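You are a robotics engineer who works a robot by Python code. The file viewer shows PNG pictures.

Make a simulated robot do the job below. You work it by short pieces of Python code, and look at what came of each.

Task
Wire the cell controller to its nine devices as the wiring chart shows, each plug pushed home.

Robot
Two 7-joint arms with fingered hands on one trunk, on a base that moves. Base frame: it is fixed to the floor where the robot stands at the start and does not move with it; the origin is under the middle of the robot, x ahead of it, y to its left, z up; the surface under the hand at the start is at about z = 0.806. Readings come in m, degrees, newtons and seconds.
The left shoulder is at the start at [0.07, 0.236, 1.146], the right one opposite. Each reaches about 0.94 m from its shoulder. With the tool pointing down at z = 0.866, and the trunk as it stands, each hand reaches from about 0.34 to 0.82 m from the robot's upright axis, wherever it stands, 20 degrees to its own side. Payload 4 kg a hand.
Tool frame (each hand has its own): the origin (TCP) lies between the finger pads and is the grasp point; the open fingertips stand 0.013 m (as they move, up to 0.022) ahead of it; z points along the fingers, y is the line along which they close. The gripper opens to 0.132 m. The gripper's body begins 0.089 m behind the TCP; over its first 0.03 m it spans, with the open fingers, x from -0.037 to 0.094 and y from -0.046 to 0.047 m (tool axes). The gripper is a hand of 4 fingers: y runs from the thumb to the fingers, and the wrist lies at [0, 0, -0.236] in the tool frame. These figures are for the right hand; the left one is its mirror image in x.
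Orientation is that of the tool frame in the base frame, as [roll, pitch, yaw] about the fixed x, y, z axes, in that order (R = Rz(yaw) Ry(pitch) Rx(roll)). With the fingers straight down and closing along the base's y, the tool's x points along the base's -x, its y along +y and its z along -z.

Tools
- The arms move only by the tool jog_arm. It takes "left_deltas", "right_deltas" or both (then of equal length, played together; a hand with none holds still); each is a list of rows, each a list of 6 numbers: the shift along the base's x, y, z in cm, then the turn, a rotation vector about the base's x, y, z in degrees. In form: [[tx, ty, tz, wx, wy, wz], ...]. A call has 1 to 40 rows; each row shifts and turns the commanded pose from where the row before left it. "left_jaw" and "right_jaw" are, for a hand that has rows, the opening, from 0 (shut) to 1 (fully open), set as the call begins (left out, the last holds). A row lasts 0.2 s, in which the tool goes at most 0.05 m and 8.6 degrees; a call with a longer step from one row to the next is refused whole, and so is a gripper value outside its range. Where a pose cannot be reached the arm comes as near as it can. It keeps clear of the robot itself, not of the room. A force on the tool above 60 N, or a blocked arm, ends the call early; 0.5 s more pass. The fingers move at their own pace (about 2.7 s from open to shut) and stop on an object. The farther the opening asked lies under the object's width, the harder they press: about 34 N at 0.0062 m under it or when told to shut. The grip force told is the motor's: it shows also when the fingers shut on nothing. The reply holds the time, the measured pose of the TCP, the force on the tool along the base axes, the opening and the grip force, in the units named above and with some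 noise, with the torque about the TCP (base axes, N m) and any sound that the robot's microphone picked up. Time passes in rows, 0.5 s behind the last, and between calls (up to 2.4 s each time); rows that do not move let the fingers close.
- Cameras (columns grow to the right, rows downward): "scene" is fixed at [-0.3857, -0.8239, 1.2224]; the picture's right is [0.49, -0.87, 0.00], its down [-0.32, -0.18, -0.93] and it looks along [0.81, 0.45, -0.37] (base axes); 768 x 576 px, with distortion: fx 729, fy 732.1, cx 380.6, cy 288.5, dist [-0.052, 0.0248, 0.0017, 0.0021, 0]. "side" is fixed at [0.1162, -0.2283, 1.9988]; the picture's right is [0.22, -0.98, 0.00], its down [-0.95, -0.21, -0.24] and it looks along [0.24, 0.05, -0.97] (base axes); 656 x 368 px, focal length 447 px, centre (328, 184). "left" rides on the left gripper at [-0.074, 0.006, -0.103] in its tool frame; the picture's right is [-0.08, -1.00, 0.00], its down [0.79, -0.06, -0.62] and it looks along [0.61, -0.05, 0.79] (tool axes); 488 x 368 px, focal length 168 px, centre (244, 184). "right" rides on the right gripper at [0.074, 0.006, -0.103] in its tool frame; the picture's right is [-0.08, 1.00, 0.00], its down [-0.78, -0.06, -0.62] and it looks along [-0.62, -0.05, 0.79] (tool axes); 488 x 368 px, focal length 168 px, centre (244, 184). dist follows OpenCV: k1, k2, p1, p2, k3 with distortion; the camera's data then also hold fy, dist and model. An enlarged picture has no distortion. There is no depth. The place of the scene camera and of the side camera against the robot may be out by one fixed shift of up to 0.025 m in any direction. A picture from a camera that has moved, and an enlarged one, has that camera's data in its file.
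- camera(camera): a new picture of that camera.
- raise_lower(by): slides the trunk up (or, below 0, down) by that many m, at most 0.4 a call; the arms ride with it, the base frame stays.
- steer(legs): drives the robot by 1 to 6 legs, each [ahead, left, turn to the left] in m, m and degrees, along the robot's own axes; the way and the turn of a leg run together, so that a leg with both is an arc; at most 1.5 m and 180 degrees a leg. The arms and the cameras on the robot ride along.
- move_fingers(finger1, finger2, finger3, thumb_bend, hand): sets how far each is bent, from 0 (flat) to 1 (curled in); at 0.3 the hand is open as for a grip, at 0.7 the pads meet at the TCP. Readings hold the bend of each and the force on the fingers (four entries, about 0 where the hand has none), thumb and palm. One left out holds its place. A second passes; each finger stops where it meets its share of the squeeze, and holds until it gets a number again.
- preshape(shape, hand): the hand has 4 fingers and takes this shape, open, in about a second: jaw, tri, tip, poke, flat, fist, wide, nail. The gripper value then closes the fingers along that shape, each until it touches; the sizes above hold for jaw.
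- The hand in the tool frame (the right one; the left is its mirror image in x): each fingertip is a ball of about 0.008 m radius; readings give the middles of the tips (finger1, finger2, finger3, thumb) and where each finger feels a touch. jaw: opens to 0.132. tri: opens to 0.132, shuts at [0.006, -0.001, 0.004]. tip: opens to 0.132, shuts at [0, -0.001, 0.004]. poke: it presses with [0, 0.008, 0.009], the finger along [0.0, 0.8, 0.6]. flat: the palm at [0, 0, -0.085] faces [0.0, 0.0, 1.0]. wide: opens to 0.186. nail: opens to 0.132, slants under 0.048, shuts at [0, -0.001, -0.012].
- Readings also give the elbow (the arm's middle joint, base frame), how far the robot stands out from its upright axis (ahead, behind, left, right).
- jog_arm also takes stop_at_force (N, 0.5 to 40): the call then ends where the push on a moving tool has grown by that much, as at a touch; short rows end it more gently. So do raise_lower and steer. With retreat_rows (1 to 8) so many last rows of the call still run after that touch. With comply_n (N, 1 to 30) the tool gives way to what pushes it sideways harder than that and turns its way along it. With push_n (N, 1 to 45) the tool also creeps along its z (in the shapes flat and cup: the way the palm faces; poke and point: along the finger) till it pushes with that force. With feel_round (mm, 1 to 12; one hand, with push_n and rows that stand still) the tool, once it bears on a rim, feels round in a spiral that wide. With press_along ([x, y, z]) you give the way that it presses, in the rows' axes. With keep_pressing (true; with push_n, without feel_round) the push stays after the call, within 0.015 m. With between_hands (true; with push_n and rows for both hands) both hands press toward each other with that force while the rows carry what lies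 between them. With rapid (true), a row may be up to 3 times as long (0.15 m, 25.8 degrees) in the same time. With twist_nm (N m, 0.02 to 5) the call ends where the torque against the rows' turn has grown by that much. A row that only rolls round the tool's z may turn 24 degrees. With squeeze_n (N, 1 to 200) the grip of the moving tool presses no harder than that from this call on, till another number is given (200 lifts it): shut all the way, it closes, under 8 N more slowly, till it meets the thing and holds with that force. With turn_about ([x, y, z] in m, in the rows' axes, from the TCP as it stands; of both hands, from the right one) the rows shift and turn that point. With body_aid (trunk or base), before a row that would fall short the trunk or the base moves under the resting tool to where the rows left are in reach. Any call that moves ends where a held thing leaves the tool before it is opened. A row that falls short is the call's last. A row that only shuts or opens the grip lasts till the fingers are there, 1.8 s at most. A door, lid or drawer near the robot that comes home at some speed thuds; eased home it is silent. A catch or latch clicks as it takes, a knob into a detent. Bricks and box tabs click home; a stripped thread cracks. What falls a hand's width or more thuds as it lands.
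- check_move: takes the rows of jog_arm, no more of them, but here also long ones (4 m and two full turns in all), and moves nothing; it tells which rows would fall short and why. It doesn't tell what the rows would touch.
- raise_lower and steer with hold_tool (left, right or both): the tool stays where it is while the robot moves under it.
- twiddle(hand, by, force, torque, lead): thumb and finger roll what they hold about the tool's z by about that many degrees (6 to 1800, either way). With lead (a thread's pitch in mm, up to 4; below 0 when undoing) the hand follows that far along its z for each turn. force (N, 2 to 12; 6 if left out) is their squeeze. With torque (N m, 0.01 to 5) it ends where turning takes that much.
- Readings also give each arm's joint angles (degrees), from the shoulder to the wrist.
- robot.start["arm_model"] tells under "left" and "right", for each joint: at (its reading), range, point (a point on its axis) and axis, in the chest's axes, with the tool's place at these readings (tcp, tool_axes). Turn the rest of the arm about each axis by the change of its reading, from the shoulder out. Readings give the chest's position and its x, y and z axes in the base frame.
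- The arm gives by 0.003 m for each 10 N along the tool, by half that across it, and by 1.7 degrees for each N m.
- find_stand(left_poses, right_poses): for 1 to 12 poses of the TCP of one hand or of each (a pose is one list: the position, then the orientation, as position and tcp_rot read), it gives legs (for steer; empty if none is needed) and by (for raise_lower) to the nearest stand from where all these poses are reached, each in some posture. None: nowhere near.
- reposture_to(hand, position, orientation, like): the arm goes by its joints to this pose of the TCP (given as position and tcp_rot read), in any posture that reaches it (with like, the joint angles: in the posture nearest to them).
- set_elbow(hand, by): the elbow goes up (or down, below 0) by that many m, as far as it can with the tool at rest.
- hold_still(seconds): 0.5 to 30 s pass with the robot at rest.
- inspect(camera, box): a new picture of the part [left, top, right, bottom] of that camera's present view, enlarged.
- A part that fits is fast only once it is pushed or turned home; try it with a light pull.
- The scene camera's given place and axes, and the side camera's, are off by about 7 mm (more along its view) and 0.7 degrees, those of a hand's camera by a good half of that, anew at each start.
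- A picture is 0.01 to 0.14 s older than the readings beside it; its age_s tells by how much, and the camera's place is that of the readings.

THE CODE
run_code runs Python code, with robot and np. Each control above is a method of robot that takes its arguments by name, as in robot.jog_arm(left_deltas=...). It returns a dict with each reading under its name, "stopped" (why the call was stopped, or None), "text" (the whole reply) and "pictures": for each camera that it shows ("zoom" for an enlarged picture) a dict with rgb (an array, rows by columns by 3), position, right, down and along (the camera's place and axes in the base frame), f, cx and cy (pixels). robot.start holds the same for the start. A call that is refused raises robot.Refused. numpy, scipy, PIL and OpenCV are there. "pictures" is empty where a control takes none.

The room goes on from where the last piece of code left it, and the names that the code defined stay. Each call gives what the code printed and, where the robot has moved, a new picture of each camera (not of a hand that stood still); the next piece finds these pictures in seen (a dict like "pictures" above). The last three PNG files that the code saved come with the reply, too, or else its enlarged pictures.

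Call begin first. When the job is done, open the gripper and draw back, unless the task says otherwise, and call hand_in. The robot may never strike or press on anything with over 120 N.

Request:
begin()

```text
The code runs in /workdir/runs/start0.
t: 0.0
left_position: [0.6345, 0.1511, 1.0575]
left_tcp_rot: [179.9, -0.1, 180.0]
left_ft_force: [-0.4, -0.5, 0.5]
left_ft_torque: [0.02, 0.0, -0.02]
left_gripper_width: 0.1316
left_grip_force: 0.0
left_shape: jaw
left_bend: [0.3, 0.3, 0.3, 0.3]
left_finger forces: [0.0, 0.0, 0.0, 0.0, 0.0, 0.0]
left_fingertips: [[-0.023, 0.0748, 0.0054], [0.0002, 0.0736, 0.0052], [0.0228, 0.074, 0.0047], [0.0, -0.0757, 0.0046]]
left_joint angles: [128.4, 8.6, -128.7, 61.4, -83.7, 47.6, -137.9]
left_elbow: [0.3521, 0.2628, 1.3458]
right_position: [0.4286, -0.2267, 1.1077]
right_tcp_rot: [179.9, -0.1, 180.0]
right_ft_force: [0.6, -0.3, 0.1]
right_ft_torque: [-0.02, 0.0, 0.0]
right_gripper_width: 0.132
right_grip_force: 0.1
right_shape: jaw
right_bend: [0.3, 0.3, 0.3, 0.3]
right_finger forces: [0.0, 0.0, 0.1, 0.0, 0.0, 0.0]
right_fingertips: [[0.0222, 0.0737, 0.0039], [0.0001, 0.0743, 0.0048], [-0.0231, 0.0744, 0.0046], [-0.0001, -0.0747, 0.0038]]
right_joint angles: [153.9, 38.7, -122.3, 114.5, -83.7, 47.3, 64.2]
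right_elbow: [0.214, -0.4297, 1.396]
trunk travel left (down, up): [-0.625, 0.315]
robot x, y, heading: [-0.0002, -0.001, -0.3]
stands out: [0.734, 0.288, 0.347, 0.512]
chest position: [0.004, -0.001, 1.1447]
chest axes: [[1.0, 0.0, -0.0035], [0.0, 1.0, 0.0006], [0.0035, -0.0006, 1.0]]
at 0 s; pictures: scene, right, left, side
```

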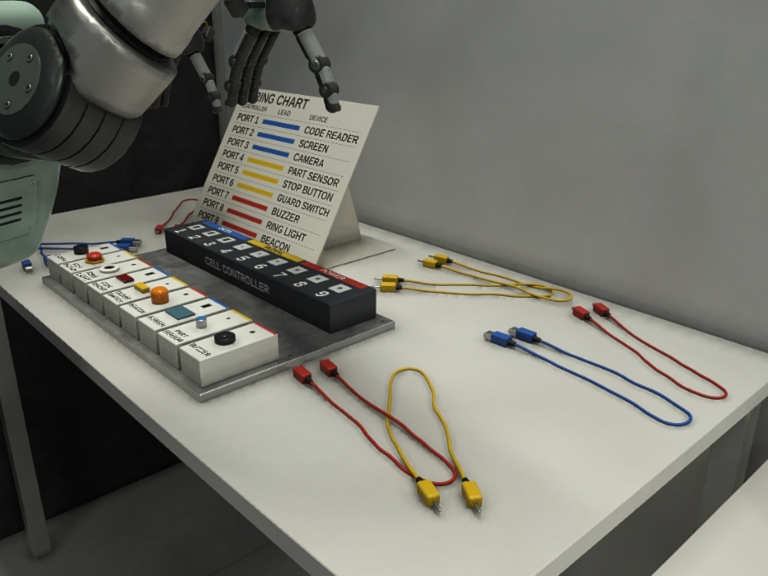

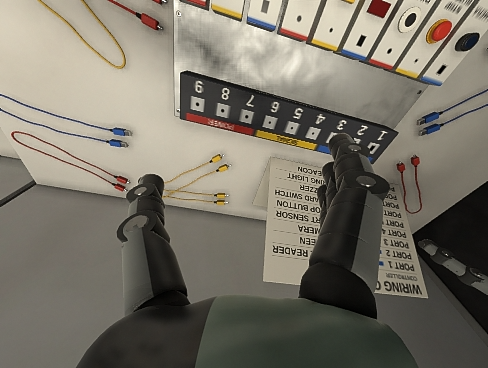

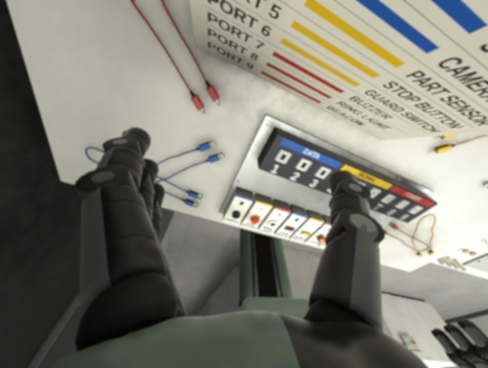

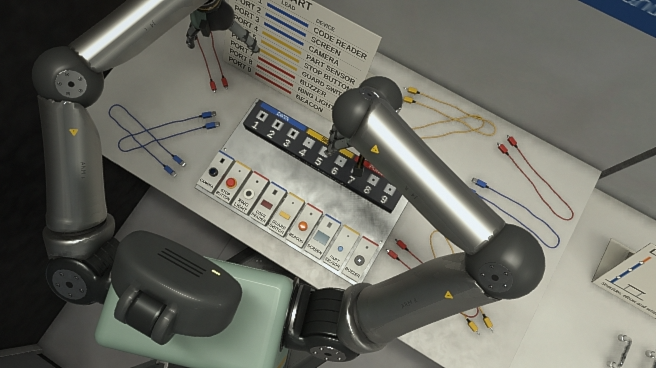

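```python
import numpy as np, cv2
from PIL import Image
print(robot.start.keys())
for k,v in robot.start['pictures'].items():
    print(k,{a:(b if a!='rgb' else b.shape) for a,b in v.items()})
print(robot.start['arm_model'])
def save(p,name):
    Image.fromarray(p['rgb'] if isinstance(p,dict) else p).save(name)
r=robot.inspect(camera='scene',box=[180,80,400,270]); save(r['pictures']['zoom'],'a.png'); print(r['text'])
r=robot.inspect(camera='side',box=[185,85,425,295]); save(r['pictures']['zoom'],'b.png')
r=robot.inspect(camera='scene',box=[30,200,300,410]); save(r['pictures']['zoom'],'c.png')
```

```text
dict_keys(['stopped', 'text', 't', 'left_position', 'left_tcp_rot', 'left_ft_force', 'left_ft_torque', 'left_gripper_width', 'left_grip_force', 'left_shape', 'left_bend', 'left_finger forces', 'left_fingertips', 'left_joint angles', 'left_elbow', 'right_position', 'right_tcp_rot', 'right_ft_force', 'right_ft_torque', 'right_gripper_width', 'right_grip_force', 'right_shape', 'right_bend', 'right_finger forces', 'right_fingertips', 'right_joint angles', 'right_elbow', 'trunk travel left (down, up)', 'robot x, y, heading', 'stands out', 'chest position', 'chest axes', 'pictures', 'arm_model'])
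scene {'position': array([-0.3857, -0.8239,  1.2224]), 'right': array([ 0.4869, -0.8734,  0.    ]), 'down': array([-0.3225, -0.1798, -0.9293]), 'along': array([ 0.8117,  0.4525, -0.3692]), 'f': 729.0, 'cx': 380.6, 'cy': 288.5, 'fy': 732.1, 'dist': array([-0.052 ,  0.0248,  0.0017,  0.0021,  0.    ]), 'model': 'radial', 'age_s': 0.092, 'rgb': (576, 768, 3)}
right {'position': array([ 0.3543, -0.2198,  1.211 ]), 'right': array([7.83e-02, 9.97e-01, 7.00e-04]), 'down': array([ 0.7855, -0.0623,  0.6157]), 'along': array([ 0.6139, -0.0477, -0.788 ]), 'f': 168.4, 'cx': 244.0, 'cy': 184.0, 'age_s': 0.097, 'rgb': (368, 488, 3)}
left {'position': array([0.7077, 0.1571, 1.1608]), 'right': array([ 7.850e-02, -9.969e-01, -8.000e-04]), 'down': array([-0.7842, -0.0621,  0.6175]), 'along': array([-0.6156, -0.0479, -0.7866]), 'f': 168.4, 'cx': 244.0, 'cy': 184.0, 'age_s': 0.075, 'rgb': (368, 488, 3)}
side {'position': array([ 0.1162, -0.2283,  1.9988]), 'right': array([ 0.2188, -0.9758,  0.    ]), 'down': array([-0.9469, -0.2123, -0.2415]), 'along': array([ 0.2357,  0.0528, -0.9704]), 'f': 446.6, 'cx': 328.0, 'cy': 184.0, 'age_s': 0.091, 'rgb': (368, 656, 3)}
{'left': {'at': [128.41, 8.56, -128.67, 61.4, -83.68, 47.56, -137.86], 'range': [[-66.0, 170.0], [-23.0, 147.0], [-147.0, 147.0], [2.0, 144.0], [-84.0, 84.0], [-115.0, 115.0], [-172.0, 172.0]], 'point': [[0.0659, 0.1629, 0.0004], [0.0659, 0.2362, 0.0004], [0.1464, 0.2517, 0.0647], [0.3494, 0.2638, 0.2017], [0.5854, 0.1095, 0.2055], [0.6245, 0.1525, 0.1528], [0.6249, 0.1524, 0.0978]], 'axis': [[0.0, -1.0, 0.0006], [-0.6241, 0.0005, 0.7813], [-0.7726, -0.1492, -0.6171], [0.4146, 0.6175, -0.6684], [-0.4482, -0.5006, -0.7406], [-0.7415, 0.6709, -0.0047], [-0.0061, 0.0003, 1.0]], 'slides': [False, False, False, False, False, False, False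], 'tcp': [0.626, 0.1524, -0.0835], 'tool_axes': [[-1.0, 0.0, -0.0061], [0.0, 1.0, -0.0003], [0.0061, -0.0003, -1.0]]}, 'right': {'at': [153.87, 38.69, -122.29, 114.48, -83.75, 47.33, 64.16], 'range': [[-66.0, 170.0], [-23.0, 147.0], [-147.0, 147.0], [2.0, 144.0], [-84.0, 84.0], [-115.0, 115.0], [-172.0, 172.0]], 'point': [[0.0659, -0.1616, 0.0006], [0.0659, -0.2348, 0.0007], [0.1015, -0.2999, 0.0738], [0.2068, -0.4311, 0.2522], [0.3676, -0.1996, 0.2554], [0.4199, -0.2248, 0.2025], [0.4202, -0.2248, 0.1475]], 'axis': [[0.0, -1.0, 0.0006], [0.8993, -0.0003, -0.4372], [0.3413, -0.6247, 0.7023], [-0.6143, 0.4174, 0.6697], [0.6054, -0.2951, 0.7392], [0.4362, 0.8999, 0.002], [0.0061, -0.0008, -1.0]], 'slides': [False, False, False, False, False, False, False], 'tcp': [0.4213, -0.225, -0.0338], 'tool_axes': [[-1.0, 0.0003, -0.0061], [0.0003, 1.0, -0.0008], [0.0061, -0.0008, -1.0]]}}
3.01 times; it has an f, cx and cy of its own
at 0 s; pictures: a.png, b.png, c.png
```

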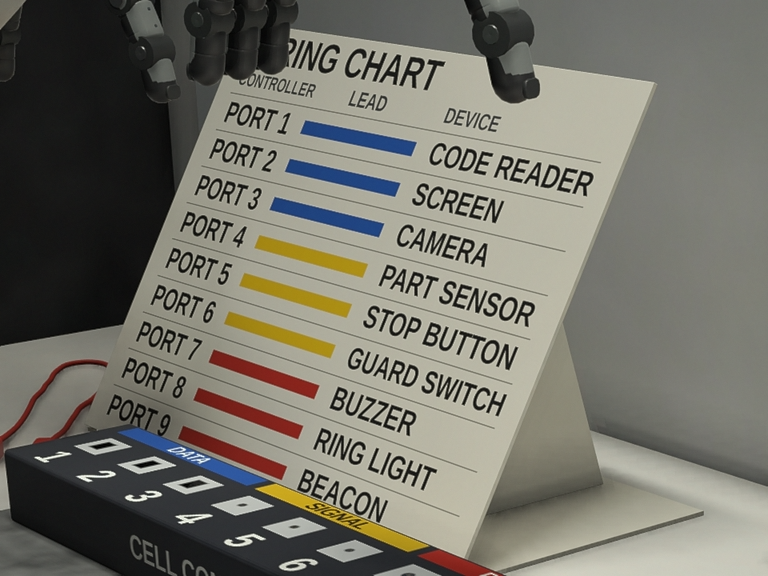

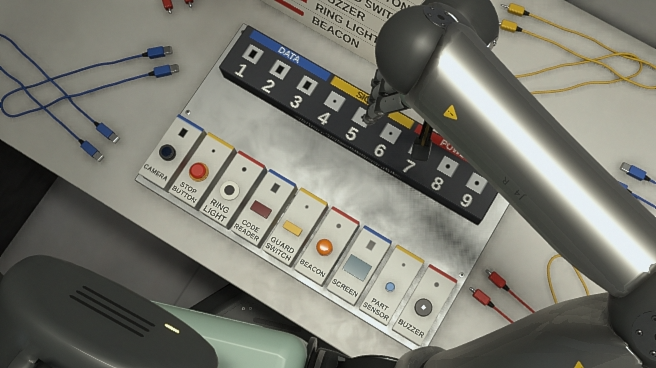

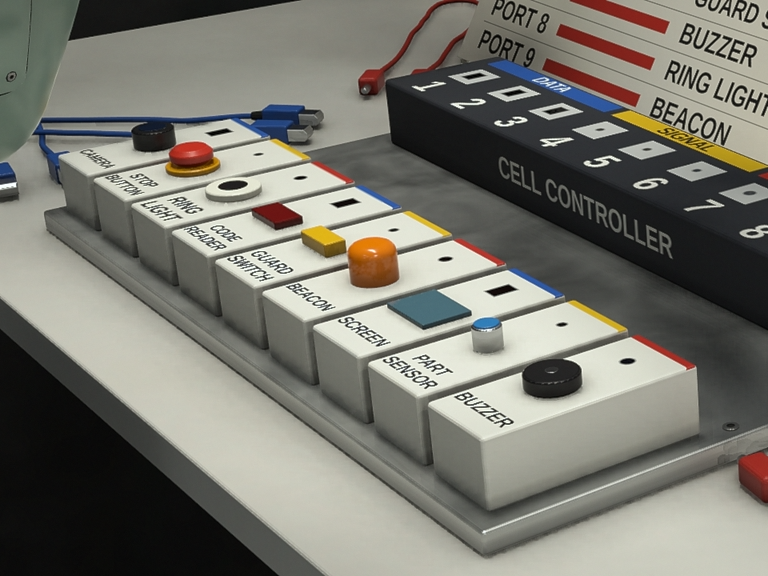

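```python
r=robot.inspect(camera='scene',box=[390,440,518,536]); save(r['pictures']['zoom'],'a.png'); print(r['text'])
r=robot.inspect(camera='scene',box=[470,280,630,400]); save(r['pictures']['zoom'],'b.png')
r=robot.inspect(camera='scene',box=[260,320,388,416]); save(r['pictures']['zoom'],'c.png')
```

```text
5.96 times; it has an f, cx and cy of its own
at 0 s; pictures: a.png, b.png, c.png
```

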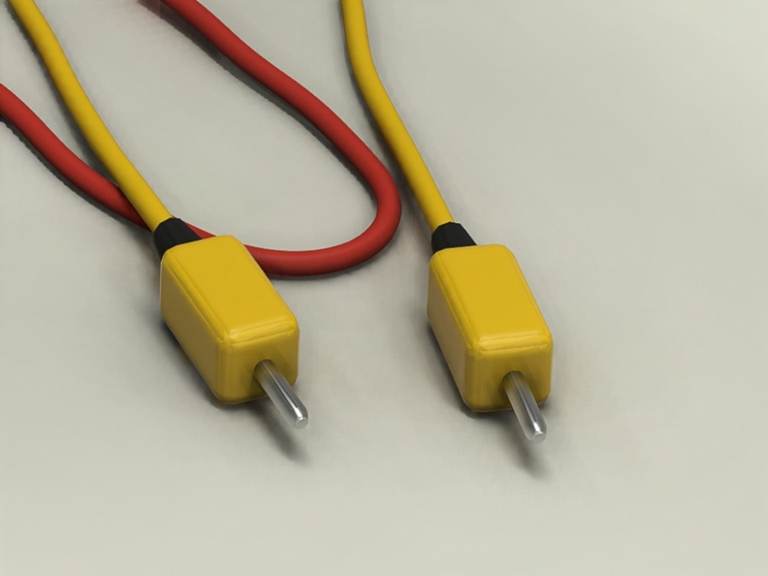

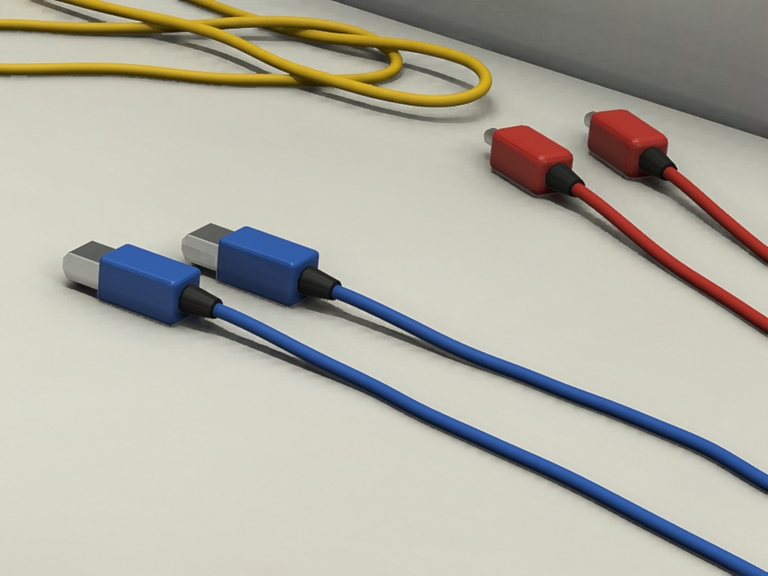

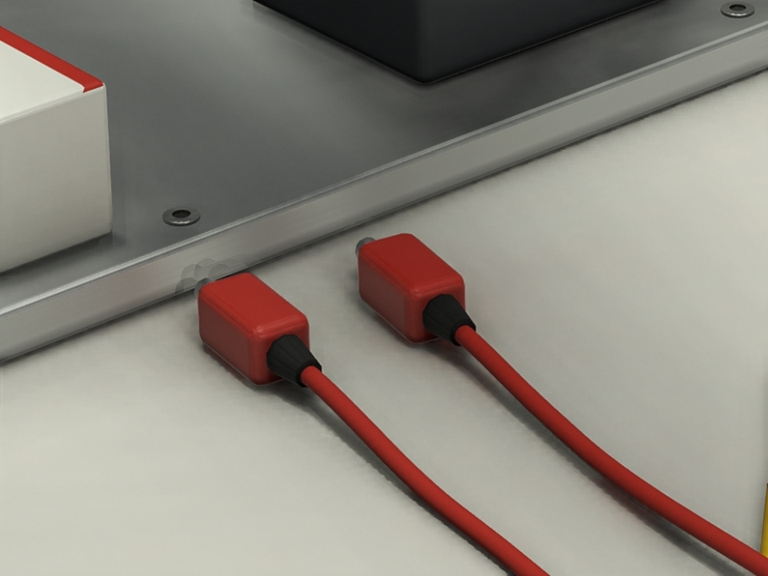

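```python
import time
from scipy.spatial.transform import Rotation as Rot
np.set_printoptions(precision=4,suppress=True,linewidth=160)
def ray(p,u,v):
    fx=p['f']; fy=p.get('fy',fx)
    if p.get('dist') is not None:
        K=np.array([[fx,0,p['cx']],[0,fy,p['cy']],[0,0,1.]])
        x,y=cv2.undistortPoints(np.array([[[u,v]]],float),K,np.array(p['dist'])).ravel()
    else:
        x=(u-p['cx'])/fx; y=(v-p['cy'])/fy
    d=np.array(p['right'])*x+np.array(p['down'])*y+np.array(p['along'])
    return np.array(p['position']),d/np.linalg.norm(d)
def onz(p,u,v,z):
    o,d=ray(p,u,v); return o+d*(z-o[2])/d[2]
def tri(obs):
    A=np.zeros((3,3));b=np.zeros(3)
    rs=[ray(*o) for o in obs]
    for o,d in rs:
        M=np.eye(3)-np.outer(d,d);A+=M;b+=M@o
    x=np.linalg.solve(A,b)
    return x,[float(np.linalg.norm(np.cross(x-o,d))) for o,d in rs]
def proj(p,X):
    X=np.array(X,float)-p['position']
    x=X@p['right']/(X@p['along']);y=X@p['down']/(X@p['along'])
    if p.get('dist') is not None:
        k1,k2,p1,p2,k3=p['dist'];r2=x*x+y*y;g=1+k1*r2+k2*r2*r2
        x,y=x*g+2*p1*x*y+p2*(r2+2*x*x),y*g+p1*(r2+2*y*y)+2*p2*x*y
    return np.array([x*p['f']+p['cx'],y*p.get('fy',p['f'])+p['cy']]).T
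S0=robot.start['pictures']
zs=robot.inspect(camera='side',box=[185,85,425,295])['pictures']['zoom']
zc=robot.inspect(camera='scene',box=[30,200,300,410])['pictures']['zoom']
print({a:b for a,b in zs.items() if a!='rgb'})
devs=[(183,132),(214,151),(245,169),(275,188),(307,207),(339,226),(371,245),(404,264),(437,283)]
devc=[(219,132),(258,154),(300,178),(345,203),(393,230),(445,259),(501,290),(561,324),(627,361)]
for a,b in zip(devs,devc):
    print(tri([(zs,*a),(zc,*b)]))
for a,b in zip([(253,54),(280,70),(307,85),(335,101)],[(473,77),(514,94),(556,111),(600,130)]):
    print(tri([(zs,*a),(zc,*b)]))
print(onz(zs,478,183,0.85))
for uv in [(207,114),(215,124),(179,161),(169,171),(214,87),(225,83),(408,90),(404,100),(478,182),(502,148),(511,141),(392,254),(401,244),(474,328),(488,324),(600,170),(103,152),(440,368)]:
    print(uv,onz(S0['side'],*uv,0.81))
```

```text
{'position': array([ 0.1162, -0.2283,  1.9988]), 'right': array([ 0.2188, -0.9758,  0.    ]), 'down': array([-0.9469, -0.2123, -0.2415]), 'along': array([ 0.2357,  0.0528, -0.9704]), 'f': 782.6, 'cx': 368.3, 'cy': 173.5, 'age_s': 0.091}
(array([0.3945, 0.1325, 0.8406]), [0.0061862101534298, 0.006186210153429742])
(array([0.3753, 0.0775, 0.8416]), [0.006294495655054143, 0.006294495655054106])
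(array([0.3579, 0.0241, 0.8415]), [0.006678062005728551, 0.0066780620057284865])
(array([ 0.3397, -0.0284,  0.8418]), [0.005841508393337816, 0.005841508393337965])
(array([ 0.3215, -0.0825,  0.8424]), [0.006185586844395883, 0.006185586844395915])
(array([ 0.3037, -0.136 ,  0.8429]), [0.006311123599969386, 0.006311123599969236])
(array([ 0.2862, -0.189 ,  0.8432]), [0.006304140551877539, 0.006304140551877569])
(array([ 0.2689, -0.2422,  0.8435]), [0.006917280322709, 0.006917280322709054])
(array([ 0.252 , -0.2951,  0.8433]), [0.007181741177757042, 0.007181741177757151])
(array([0.5396, 0.0588, 0.8486]), [0.007352962514391001, 0.007352962514391116])
(array([0.5232, 0.0104, 0.8488]), [0.006801425822819731, 0.006801425822819628])
(array([ 0.5081, -0.0367,  0.8493]), [0.006878790294984308, 0.006878790294984234])
(array([ 0.4917, -0.085 ,  0.8497]), [0.007266554865958859, 0.0072665548659588])
[ 0.417  -0.3305  0.85  ]
(207, 114) [0.5303 0.2185 0.81  ]
(215, 124) [0.506  0.1877 0.81  ]
(179, 161) [0.3786 0.2548 0.81  ]
(169, 171) [0.3449 0.2732 0.81  ]
(214, 87) [0.6155 0.2224 0.81  ]
(225, 83) [0.6346 0.1947 0.81  ]
(408, 90) [ 0.7292 -0.3282  0.81  ]
(404, 100) [ 0.6959 -0.3225  0.81  ]
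(478, 182) [ 0.5006 -0.5643  0.81  ]
(502, 148) [ 0.6129 -0.6162  0.81  ]
(511, 141) [ 0.639  -0.6382  0.81  ]
(392, 254) [ 0.2561 -0.3702  0.81  ]
(401, 244) [ 0.2872 -0.3886  0.81  ]
(474, 328) [ 0.1184 -0.6078  0.81  ]
(488, 324) [ 0.1358 -0.6412  0.81  ]
(600, 170) [ 0.6084 -0.8887  0.81  ]
(103, 152) [0.3573 0.4697 0.81  ]
(440, 368) [ 0.0056 -0.5387  0.81  ]
at 0 s; pictures: 008_zoom.png, 009_zoom.png
```

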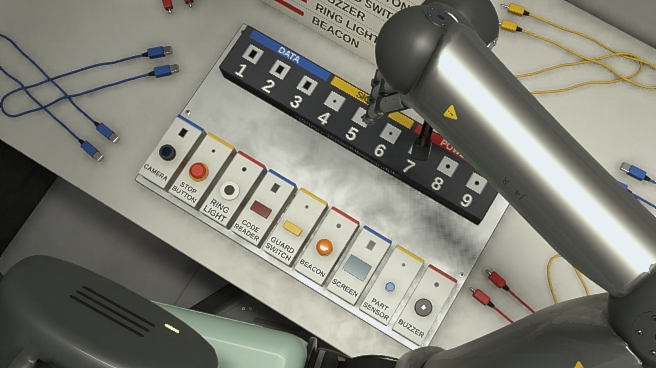

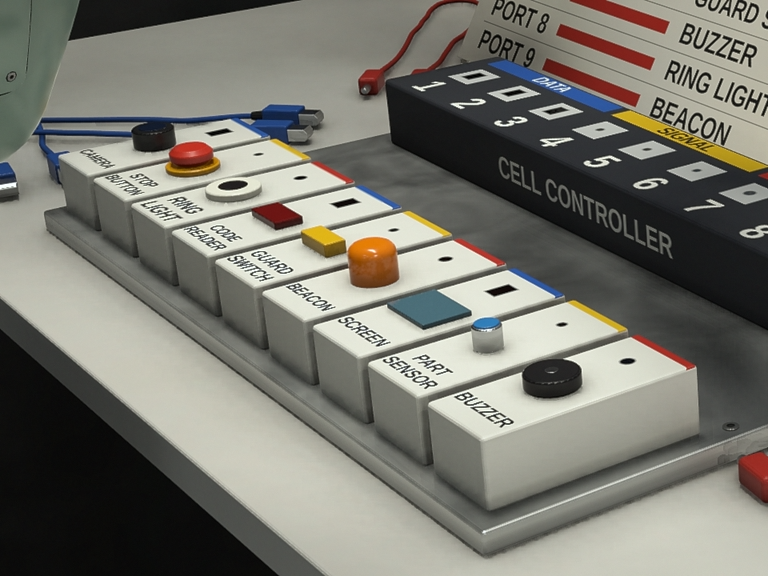

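```python
for sh in ['tri','nail','tip']:
    r=robot.preshape(shape=sh,hand='right')
    print(sh,r['right_bend'],r['right_fingertips'],r['right_gripper_width'])
print(r['text'])
r=robot.jog_arm(right_deltas=[[-1.2,-3,-0.6,0,0,0]]*10,right_jaw=0.2)
print(r['text'])
```

```text
tri [0.3, 0.3, 0.05, 0.28] [[0.0222, 0.0737, 0.0039], [0.0001, 0.0743, 0.0048], [-0.0223, 0.1001, -0.0103], [0.0002, -0.0753, 0.0039]] 0.1321
nail [0.05, 0.3, 0.02, 0.3] [[0.0225, 0.0996, -0.0104], [0.0001, 0.0743, 0.0048], [-0.0223, 0.1016, -0.0128], [0.0002, -0.0753, 0.0039]] 0.1321
tip [0.02, 0.3, 0.02, 0.3] [[0.0224, 0.1016, -0.0128], [0.0001, 0.0743, 0.0048], [-0.0223, 0.1016, -0.0128], [0.0002, -0.0753, 0.0039]] 0.132
t: 2.7
left_position: [0.6345, 0.1512, 1.0575]
left_tcp_rot: [179.9, -0.1, 180.0]
left_ft_force: [-0.3, -0.7, 0.5]
left_ft_torque: [0.01, 0.0, -0.01]
left_gripper_width: 0.1316
left_grip_force: 0.0
left_shape: jaw
left_bend: [0.3, 0.3, 0.3, 0.3]
left_finger forces: [0.0, 0.1, 0.0, 0.0, 0.0, 0.1]
left_fingertips: [[-0.023, 0.0748, 0.0054], [0.0002, 0.0736, 0.0052], [0.0228, 0.074, 0.0047], [0.0, -0.0757, 0.0046]]
left_joint angles: [128.4, 8.5, -128.8, 61.3, -83.8, 47.7, -138.0]
left_elbow: [0.3548, 0.2618, 1.3478]
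right_position: [0.4285, -0.227, 1.1079]
right_tcp_rot: [179.8, -0.1, 180.0]
right_ft_force: [0.3, 0.8, -0.8]
right_ft_torque: [-0.02, -0.02, -0.01]
right_gripper_width: 0.132
right_grip_force: 0.0
right_shape: tip
right_bend: [0.02, 0.3, 0.02, 0.3]
right_finger forces: [0.0, 0.0, 0.0, 0.1, 0.0, 0.1]
right_fingertips: [[0.0224, 0.1016, -0.0128], [0.0001, 0.0743, 0.0048], [-0.0223, 0.1016, -0.0128], [0.0002, -0.0753, 0.0039]]
right_joint angles: [153.9, 38.7, -122.3, 114.4, -83.8, 47.4, 64.0]
right_elbow: [0.214, -0.4297, 1.396]
trunk travel left (down, up): [-0.625, 0.315]
robot x, y, heading: [-0.0002, -0.001, -0.3]
stands out: [0.734, 0.288, 0.346, 0.512]
chest position: [0.004, -0.001, 1.1447]
chest axes: [[1.0, 0.0, -0.0036], [0.0, 1.0, 0.0006], [0.0036, -0.0006, 1.0]]
t: 4.7
left_position: [0.6345, 0.151, 1.0575]
left_tcp_rot: [179.9, -0.1, 180.0]
left_ft_force: [1.2, 0.8, 0.8]
left_ft_torque: [0.01, 0.01, 0.0]
left_gripper_width: 0.1316
left_grip_force: 0.0
left_shape: jaw
left_bend: [0.3, 0.3, 0.3, 0.3]
left_finger forces: [0.0, 0.0, 0.1, 0.1, 0.1, 0.1]
left_fingertips: [[-0.023, 0.0748, 0.0054], [0.0002, 0.0736, 0.0052], [0.0228, 0.074, 0.0047], [0.0, -0.0757, 0.0046]]
left_joint angles: [128.4, 8.4, -128.8, 61.2, -83.8, 47.7, -138.1]
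left_elbow: [0.3548, 0.2618, 1.3478]
right_position: [0.3889, -0.3275, 1.0881]
right_tcp_rot: [179.8, -0.1, 180.0]
right_ft_force: [-0.5, -0.2, 0.2]
right_ft_torque: [-0.01, 0.0, 0.04]
right_gripper_width: 0.0385
right_grip_force: 0.3
right_shape: tip
right_bend: [0.02, 0.61, 0.02, 0.56]
right_finger forces: [0.1, 0.0, 0.0, 0.0, 0.0, 0.0]
right_fingertips: [[0.0224, 0.1016, -0.0128], [0.0001, 0.0235, 0.005], [-0.0223, 0.1016, -0.0128], [0.0, -0.0339, 0.0039]]
right_joint angles: [169.9, 49.2, -142.3, 122.0, -84.0, 45.5, 52.3]
right_elbow: [0.1375, -0.4851, 1.377]
right hand out of reach, approached as far as the arm can: row 4 (row 4: joint 1, 5 at its end (1 is at the shoulder); short by 0.017 m and 0.0 degrees)
right joints allow a turn about the tool's z of: [120.0, -220.0]
trunk travel left (down, up): [-0.625, 0.315]
robot x, y, heading: [-0.0002, -0.001, -0.3]
stands out: [0.734, 0.288, 0.346, 0.57]
chest position: [0.0037, -0.0013, 1.1447]
chest axes: [[1.0, 0.0, -0.0033], [0.0, 1.0, 0.0009], [0.0033, -0.0009, 1.0]]
at 5 s; pictures: scene, right, side
```

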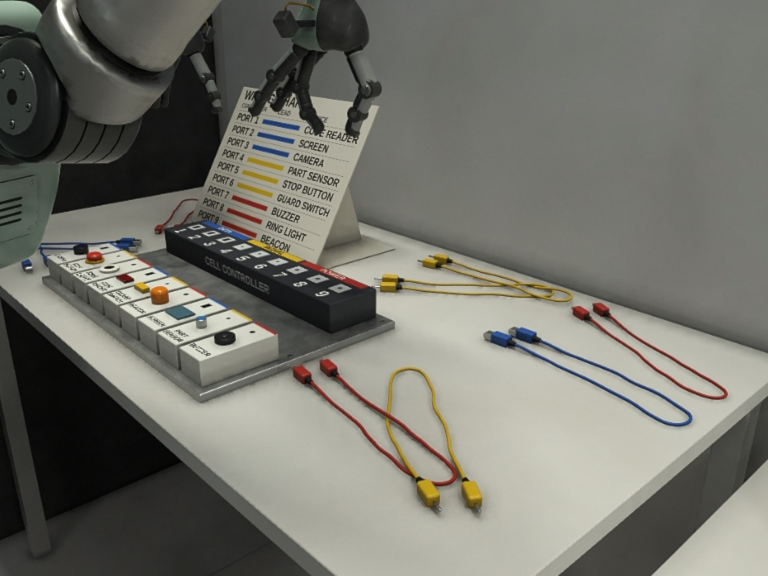

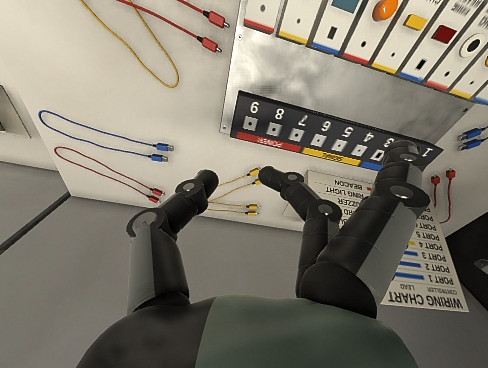

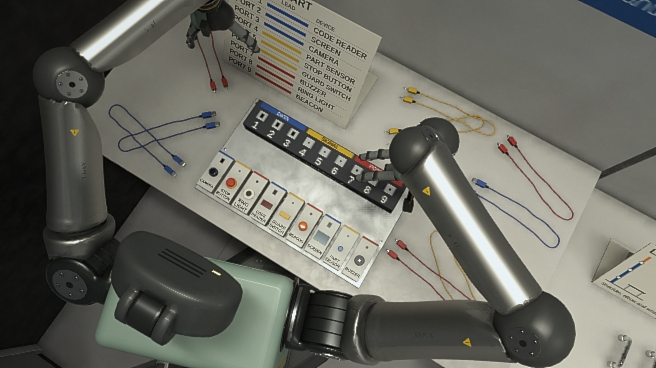

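```python
r=robot.inspect(camera='scene',box=[220,0,420,150]); save(r['pictures']['zoom'],'a.png')
AM=robot.start['arm_model']
def fk_chest(h,q,full=False):
    m=AM[h]; R=np.eye(3); t=np.zeros(3); pts=[];axs=[]
    for i in range(7):
        a=np.array(m['axis'][i]);a=a/np.linalg.norm(a);p=np.array(m['point'][i])
        pts.append(R@p+t);axs.append(R@a)
        Ri=Rot.from_rotvec(a*np.radians(q[i]-m['at'][i])).as_matrix()
        t=R@(p-Ri@p)+t; R=R@Ri
    P=R@np.array(m['tcp'])+t; Rt=R@np.array(m['tool_axes']).T
    return (P,Rt,np.array(pts),np.array(axs)) if full else (P,Rt)
def chest(r): return np.array(r['chest position']),np.array(r['chest axes']).T
def pose(r,h): return np.array(r[h+'_position']),Rot.from_euler('xyz',r[h+'_tcp_rot'],degrees=True).as_matrix()
r=robot.raise_lower(by=0.25); print(r['text'])
for h in ['left','right']:
    c,C=chest(r);P,R=fk_chest(h,r[h+'_joint angles']);print(c+C@P,pose(r,h)[0]);print(C@R)
```

```text
t: 8.6
left_position: [0.6336, 0.1503, 1.3075]
left_tcp_rot: [179.9, -0.1, 180.0]
left_ft_force: [0.6, -0.4, -0.1]
left_ft_torque: [0.01, -0.04, 0.02]
left_gripper_width: 0.1316
left_grip_force: 0.1
left_shape: jaw
left_bend: [0.3, 0.3, 0.3, 0.3]
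left_finger forces: [0.0, 0.0, 0.1, 0.1, 0.0, 0.0]
left_fingertips: [[-0.023, 0.0748, 0.0054], [0.0002, 0.0736, 0.0052], [0.0228, 0.074, 0.0047], [0.0, -0.0757, 0.0046]]
left_joint angles: [128.3, 8.5, -128.5, 61.3, -84.0, 47.4, -138.0]
left_elbow: [0.3539, 0.2624, 1.5955]
right_position: [0.3895, -0.328, 1.3369]
right_tcp_rot: [179.8, -0.1, 180.0]
right_ft_force: [-0.4, 1.1, -0.4]
right_ft_torque: [-0.03, 0.05, 0.0]
right_gripper_width: 0.0265
right_grip_force: 0.0
right_shape: tip
right_bend: [0.01, 0.62, 0.01, 0.62]
right_finger forces: [0.1, 0.0, 0.1, 0.0, 0.1, 0.0]
right_fingertips: [[0.0229, 0.1031, -0.0113], [-0.0001, 0.021, 0.0043], [-0.0228, 0.1034, -0.0117], [-0.0003, -0.0232, 0.0032]]
right_joint angles: [170.2, 49.2, -142.6, 122.3, -83.8, 45.6, 52.3]
right_elbow: [0.1344, -0.4824, 1.6301]
trunk travel left (down, up): [-0.875, 0.065]
robot x, y, heading: [-0.0002, -0.001, -0.3]
stands out: [0.734, 0.288, 0.346, 0.571]
chest position: [0.0053, -0.0023, 1.3953]
chest axes: [[1.0, 0.0, -0.0034], [0.0, 1.0, 0.0009], [0.0034, -0.0009, 1.0]]
[0.6306 0.1501 1.3095] [0.6336 0.1503 1.3075]
[[-1.     -0.0002  0.0014]
 [-0.0002  1.      0.0028]
 [-0.0014  0.0028 -1.    ]]
[ 0.3859 -0.3278  1.3392] [ 0.3895 -0.328   1.3369]
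[[-1.     -0.0009 -0.0001]
 [-0.0009  1.      0.0008]
 [ 0.0001  0.0008 -1.    ]]
at 9 s; pictures: scene, right, left, side, a.png
```

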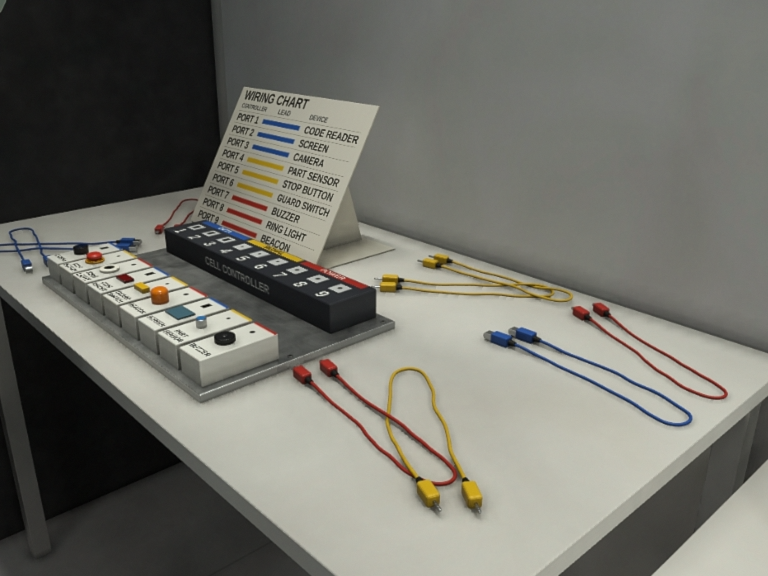

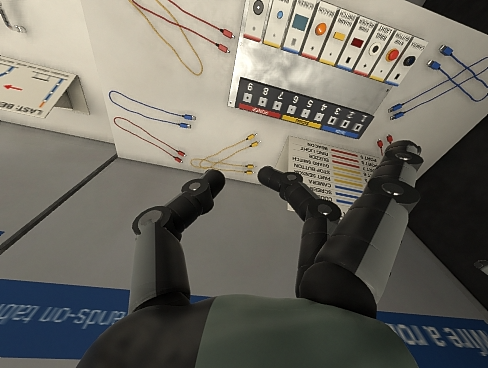

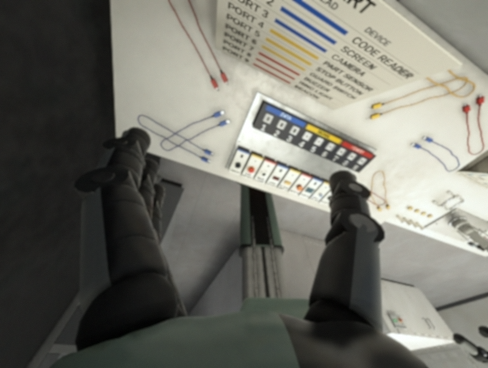

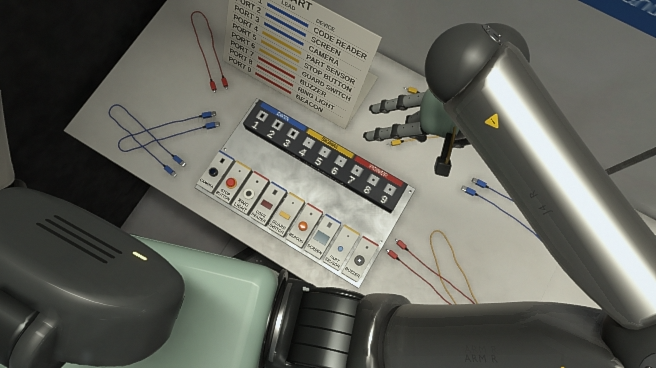

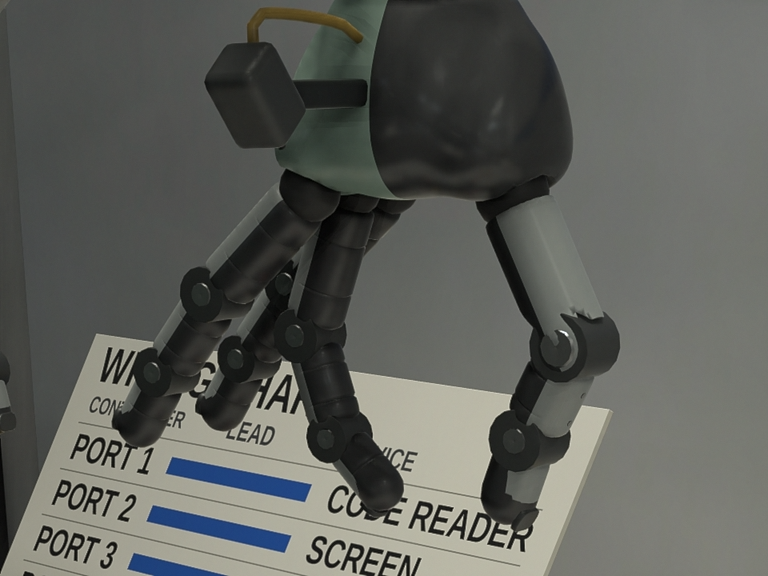

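```python
def ori(R): return list(Rot.from_matrix(R).as_euler('xyz',degrees=True))
def rows_to(P0,R0,P1,R1,step=0.04,ang=7.5,nmin=1):
    d=np.array(P1)-P0; w=Rot.from_matrix(R1@R0.T).as_rotvec(degrees=True)
    n=max(nmin,int(np.ceil(np.linalg.norm(d)/step)),int(np.ceil(np.linalg.norm(w)/ang)))
    return [[float(x) for x in np.r_[d*100/n,w/n]] for _ in range(n)]
P,R=pose(r,'right')
rows=rows_to(P,R,[0.36,-0.47,1.02],R)
print(robot.check_move(right_deltas=rows)['text'])
```

```text
right hand would fall short: row 3, 4, 5, 6, 7, 8 (row 3: joint 3, 5 at its end (1 is at the shoulder); short by 0.02 m and 0.0 degrees; another posture of the arm reaches the last pose; with body_aid the robot looks for a place from which the rows are in reach)
right fingertips at the last pose, as now bent (base frame): [[0.337, -0.366, 1.034], [0.36, -0.448, 1.017], [0.383, -0.366, 1.033], [0.36, -0.492, 1.019]]
at 9 s; pictures: scene, side
```

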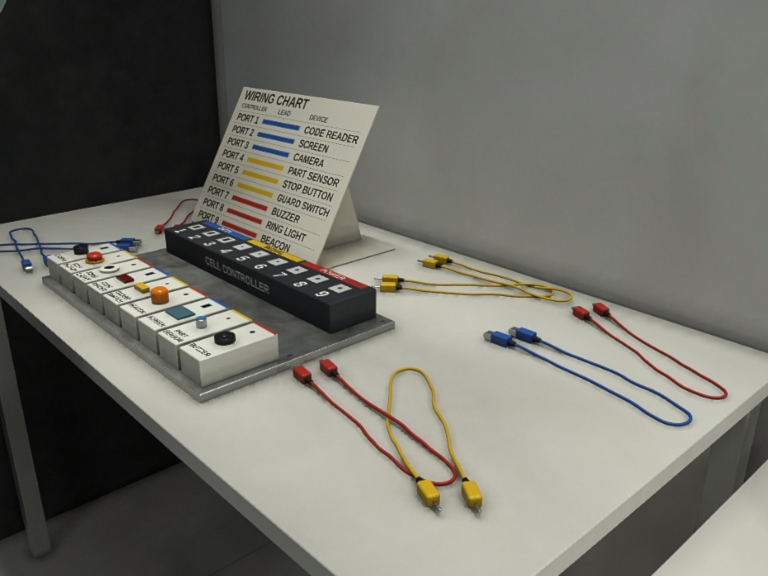

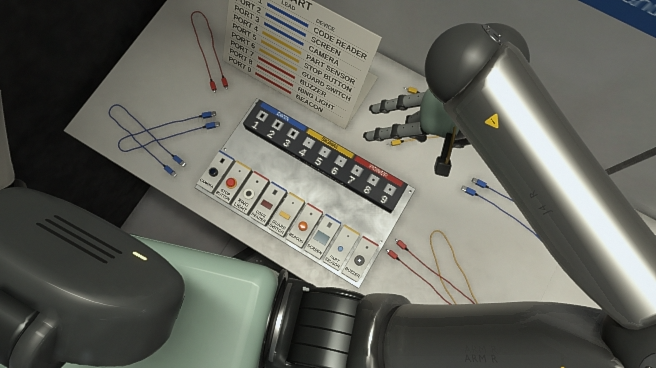

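```python
def rodr(a,t):
    K=np.array([[0,-a[2],a[1]],[a[2],0,-a[0]],[-a[1],a[0],0]]);return np.eye(3)+np.sin(t)*K+(1-np.cos(t))*K@K
MD={h:dict(ax=[np.array(a)/np.linalg.norm(a) for a in AM[h]['axis']],pt=[np.array(p) for p in AM[h]['point']],at=np.array(AM[h]['at']),rg=np.array(AM[h]['range']),tcp=np.array(AM[h]['tcp']),Rt=Rot.from_matrix(np.array(AM[h]['tool_axes']).T).as_matrix()) for h in AM}
def fkc(h,q):
    m=MD[h]; R=np.eye(3); t=np.zeros(3); pts=np.zeros((7,3));axs=np.zeros((7,3))
    dq=np.radians(np.array(q)-m['at'])
    for i in range(7):
        a=m['ax'][i];p=m['pt'][i]
        pts[i]=R@p+t;axs[i]=R@a
        Ri=rodr(a,dq[i]); t=R@(p-Ri@p)+t; R=R@Ri
    return R@m['tcp']+t,R@m['Rt'],pts,axs
def margin(h,q):
    rg=MD[h]['rg'];return float(np.min(np.minimum(q-rg[:,0],rg[:,1]-q)))
def ikc(h,P,R,q0,it=60,center=0.3):
    rg=MD[h]['rg'];mid=rg.mean(1);half=(rg[:,1]-rg[:,0])/2
    q=np.array(q0,float)
    for k in range(it):
        p,Rq,pts,axs=fkc(h,q)
        e=np.r_[P-p,0.3*Rot.from_matrix(R@Rq.T).as_rotvec()]
        J=np.vstack([np.cross(axs,p-pts).T,0.3*axs.T])
        Ji=J.T@np.linalg.inv(J@J.T+1e-4*np.eye(6))
        dq=Ji@e
        if center and k<it-8:
            s=(q-mid)/half; g=-center*s**5
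            dq+=(np.eye(7)-Ji@J)@g
        m=np.abs(dq).max()
        if m>0.35: dq*=0.35/m
        q=np.clip(q+np.degrees(dq),rg[:,0],rg[:,1])
    p,Rq,pts,axs=fkc(h,q)
    err=np.linalg.norm(P-p)+0.3*np.linalg.norm(Rot.from_matrix(R@Rq.T).as_rotvec())
    return q,err,pts
def iks(h,P,R,ch,n=14,q0=None,seed=0):
    c,C=ch; Pc=C.T@(np.array(P)-c); Rc=C.T@R
    rg=MD[h]['rg'];rs=np.random.RandomState(seed);out=[]
    st=[] if q0 is None else [np.array(q0)]
    st+=[rg[:,0]+(rg[:,1]-rg[:,0])*rs.uniform(0.15,0.85,7) for _ in range(n)]
    for s in st:
        q,e,pts=ikc(h,Pc,Rc,s)
        if e<0.002 and not any(np.abs(q-o[1]).max()<25 for o in out): out.append((margin(h,q),q,c+C@pts[3]))
    return sorted(out,key=lambda o:-o[0])
t0=time.time()
for o in iks('right',[0.36,-0.47,1.02],R,chest(r)): print(round(o[0]),o[1].round(),o[2])
print(time.time()-t0)
```

```text
24 [-23. 113.  -7. 120. -52.   4.  35.] [ 0.1521 -0.5583  1.5046]
19 [107.  -4. 120. 120.  57.   2.  69.] [ 0.4083 -0.2371  1.4853]
3 [ 39.  89. -50. 117. -81.  -6.  28.] [ 0.1074 -0.5837  1.3827]
0.8108029365539551
at 9 s; pictures: none, as the robot has not moved
```

```python
for b in [0.5,0.7,0.8,0.9,1.0]:
    r=robot.move_fingers(finger1=b,finger3=b,hand='right')
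    print(b,r['right_bend'],r['right_fingertips'],r['right_gripper_width'],r['right_shape'])
r=robot.jog_arm(left_deltas=[[0,0,0,0,6,0]]*8)
print(r['text'])
```

```text
0.5 [0.38, 0.62, 0.38, 0.62] [[0.0234, 0.061, 0.0082], [-0.0001, 0.021, 0.0043], [-0.0232, 0.0607, 0.0081], [-0.0003, -0.0232, 0.0032]] 0.0716 fingers
0.7 [0.67, 0.62, 0.67, 0.62] [[0.0235, 0.012, 0.0065], [-0.0001, 0.021, 0.0043], [-0.0233, 0.0121, 0.0057], [-0.0003, -0.0232, 0.0032]] 0.027 fingers
0.8 [0.79, 0.62, 0.79, 0.62] [[0.0229, -0.0078, -0.0069], [-0.0001, 0.021, 0.0043], [-0.0232, -0.007, -0.0073], [-0.0003, -0.0232, 0.0032]] 0.0147 fingers
0.9 [0.89, 0.62, 0.89, 0.62] [[0.0232, -0.0168, -0.0247], [-0.0001, 0.021, 0.0043], [-0.0234, -0.018, -0.0232], [-0.0003, -0.0232, 0.0032]] 0.021 fingers
1.0 [1.0, 0.62, 1.0, 0.38] [[0.0229, -0.0216, -0.044], [-0.0001, 0.021, 0.0043], [-0.0228, -0.0214, -0.0438], [-0.0003, -0.0232, 0.0032]] 0.0372 fingers
t: 15.3
left_position: [0.6319, 0.1506, 1.3068]
left_tcp_rot: [179.9, -5.7, -180.0]
left_ft_force: [-0.1, 0.3, -0.1]
left_ft_torque: [-0.02, 0.0, 0.0]
left_gripper_width: 0.1316
left_grip_force: 0.0
left_shape: jaw
left_bend: [0.3, 0.3, 0.3, 0.3]
left_finger forces: [0.2, 0.1, 0.0, 0.0, 0.0, 0.1]
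left_fingertips: [[-0.023, 0.0748, 0.0054], [0.0002, 0.0736, 0.0052], [0.0228, 0.074, 0.0047], [0.0, -0.0757, 0.0046]]
left_joint angles: [127.5, -1.3, -144.5, 50.8, -85.2, 65.6, -148.0]
left_elbow: [0.3599, 0.2129, 1.5868]
left hand out of reach, approached as far as the arm can: row 2 (row 2: joint 3, 5 at its end (1 is at the shoulder); short by 0.001 m and 6.0 degrees)
right_position: [0.389, -0.327, 1.3389]
right_tcp_rot: [179.8, -0.1, 180.0]
right_ft_force: [0.2, 0.4, -0.2]
right_ft_torque: [-0.02, 0.01, 0.0]
right_gripper_width: 0.0376
right_grip_force: 0.1
right_shape: fingers
right_bend: [1.0, 0.62, 1.0, 0.37]
right_finger forces: [0.0, 0.1, 0.0, 0.0, 0.0, 0.0]
right_fingertips: [[0.0229, -0.0216, -0.044], [-0.0001, 0.021, 0.0043], [-0.0228, -0.0214, -0.0438], [-0.0003, -0.0232, 0.0032]]
right_joint angles: [170.3, 49.2, -142.5, 122.3, -83.8, 45.7, 52.4]
right_elbow: [0.1329, -0.4859, 1.627]
left joints allow a turn about the tool's z of: [30.0, -320.0]
trunk travel left (down, up): [-0.875, 0.065]
robot x, y, heading: [-0.0002, -0.001, -0.3]
stands out: [0.744, 0.288, 0.302, 0.57]
chest position: [0.0049, -0.0022, 1.3953]
chest axes: [[1.0, 0.0, -0.0031], [0.0, 1.0, 0.0008], [0.0031, -0.0008, 1.0]]
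at 15 s; pictures: scene, right, left, side
```

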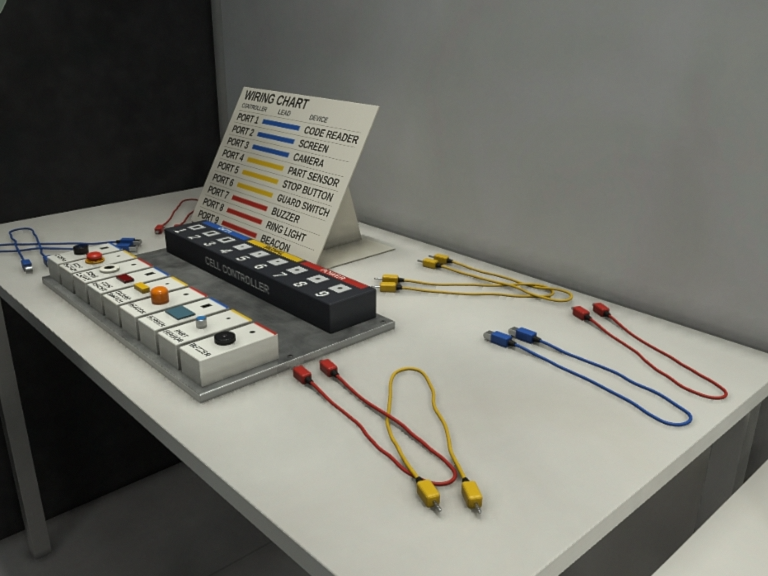

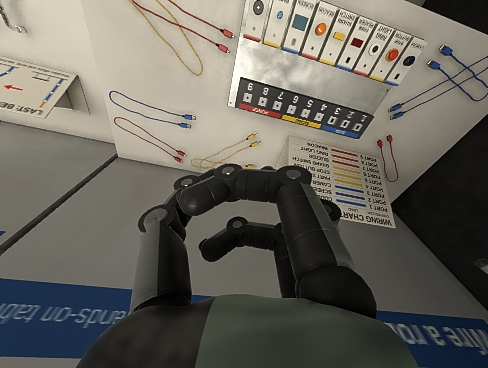

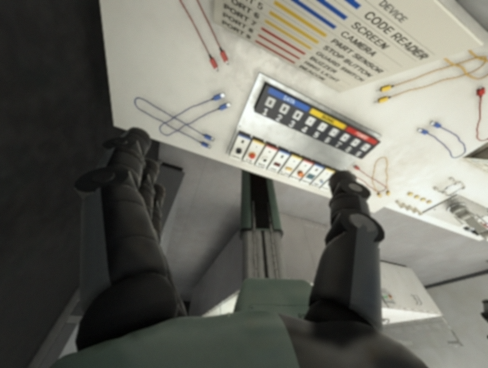

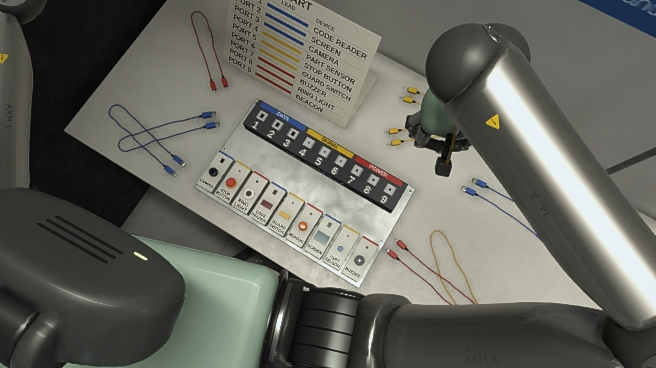

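```python
print([onz(seen['left'],*uv,0) for uv in [(385,262),(420,270),(200,290),(180,250),(488,280)]])
r=robot.preshape(shape='tip',hand='right')
TH=np.radians(-18.4); U=np.array([np.cos(TH),np.sin(TH),0]);V=np.array([-np.sin(TH),np.cos(TH),0]);Z=np.array([0,0,1.])
def tab(P): P=np.array(P);return np.array([P@U,P@V,P[2]])
def wor(u,v,z): return u*U+v*V+z*Z
Rdown=np.diag([-1.,1,-1])
def Rz(d): return Rot.from_euler('z',d,degrees=True).as_matrix()
for o in iks('right',[0.45,-0.40,1.12],Rdown,chest(r),n=20): print(round(o[0]),o[1].round(),o[2])
print()
for o in iks('left',[0.42,0.30,1.12],Rdown@Rz(180),chest(r),n=20): print(round(o[0]),o[1].round(),o[2])
print()
for o in iks('left',[0.42,0.30,1.12],Rdown,chest(r),n=20): print(round(o[0]),o[1].round(),o[2])
```

```text
[array([-2.5791, -2.9624,  0.    ]), array([-2.9143, -3.9954,  0.    ]), array([-5.0721,  1.031 ,  0.    ]), array([-2.4411,  1.13  ,  0.    ]), array([-3.3548, -6.1137,  0.    ])]
19 [-33. 128.  17. 116. -57.  19.  48.] [ 0.2159 -0.5046  1.5664]
12 [132. -11. 135. 117.  41.  23.  81.] [ 0.342  -0.1948  1.6111]

14 [-38. 133.  29. 128. -57.  15.  67.] [0.2442 0.4791 1.573 ]
13 [ 130.   57. -133.  127.  -71.   12.   64.] [0.2461 0.5111 1.5143]

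14 [ -38.  133.   28.  128.  -56.   15. -113.] [0.2443 0.4774 1.5753]
5 [ 120.   60. -119.  126.  -79.   10. -117.] [0.2487 0.5219 1.4796]
at 17 s; pictures: scene, right, side
```

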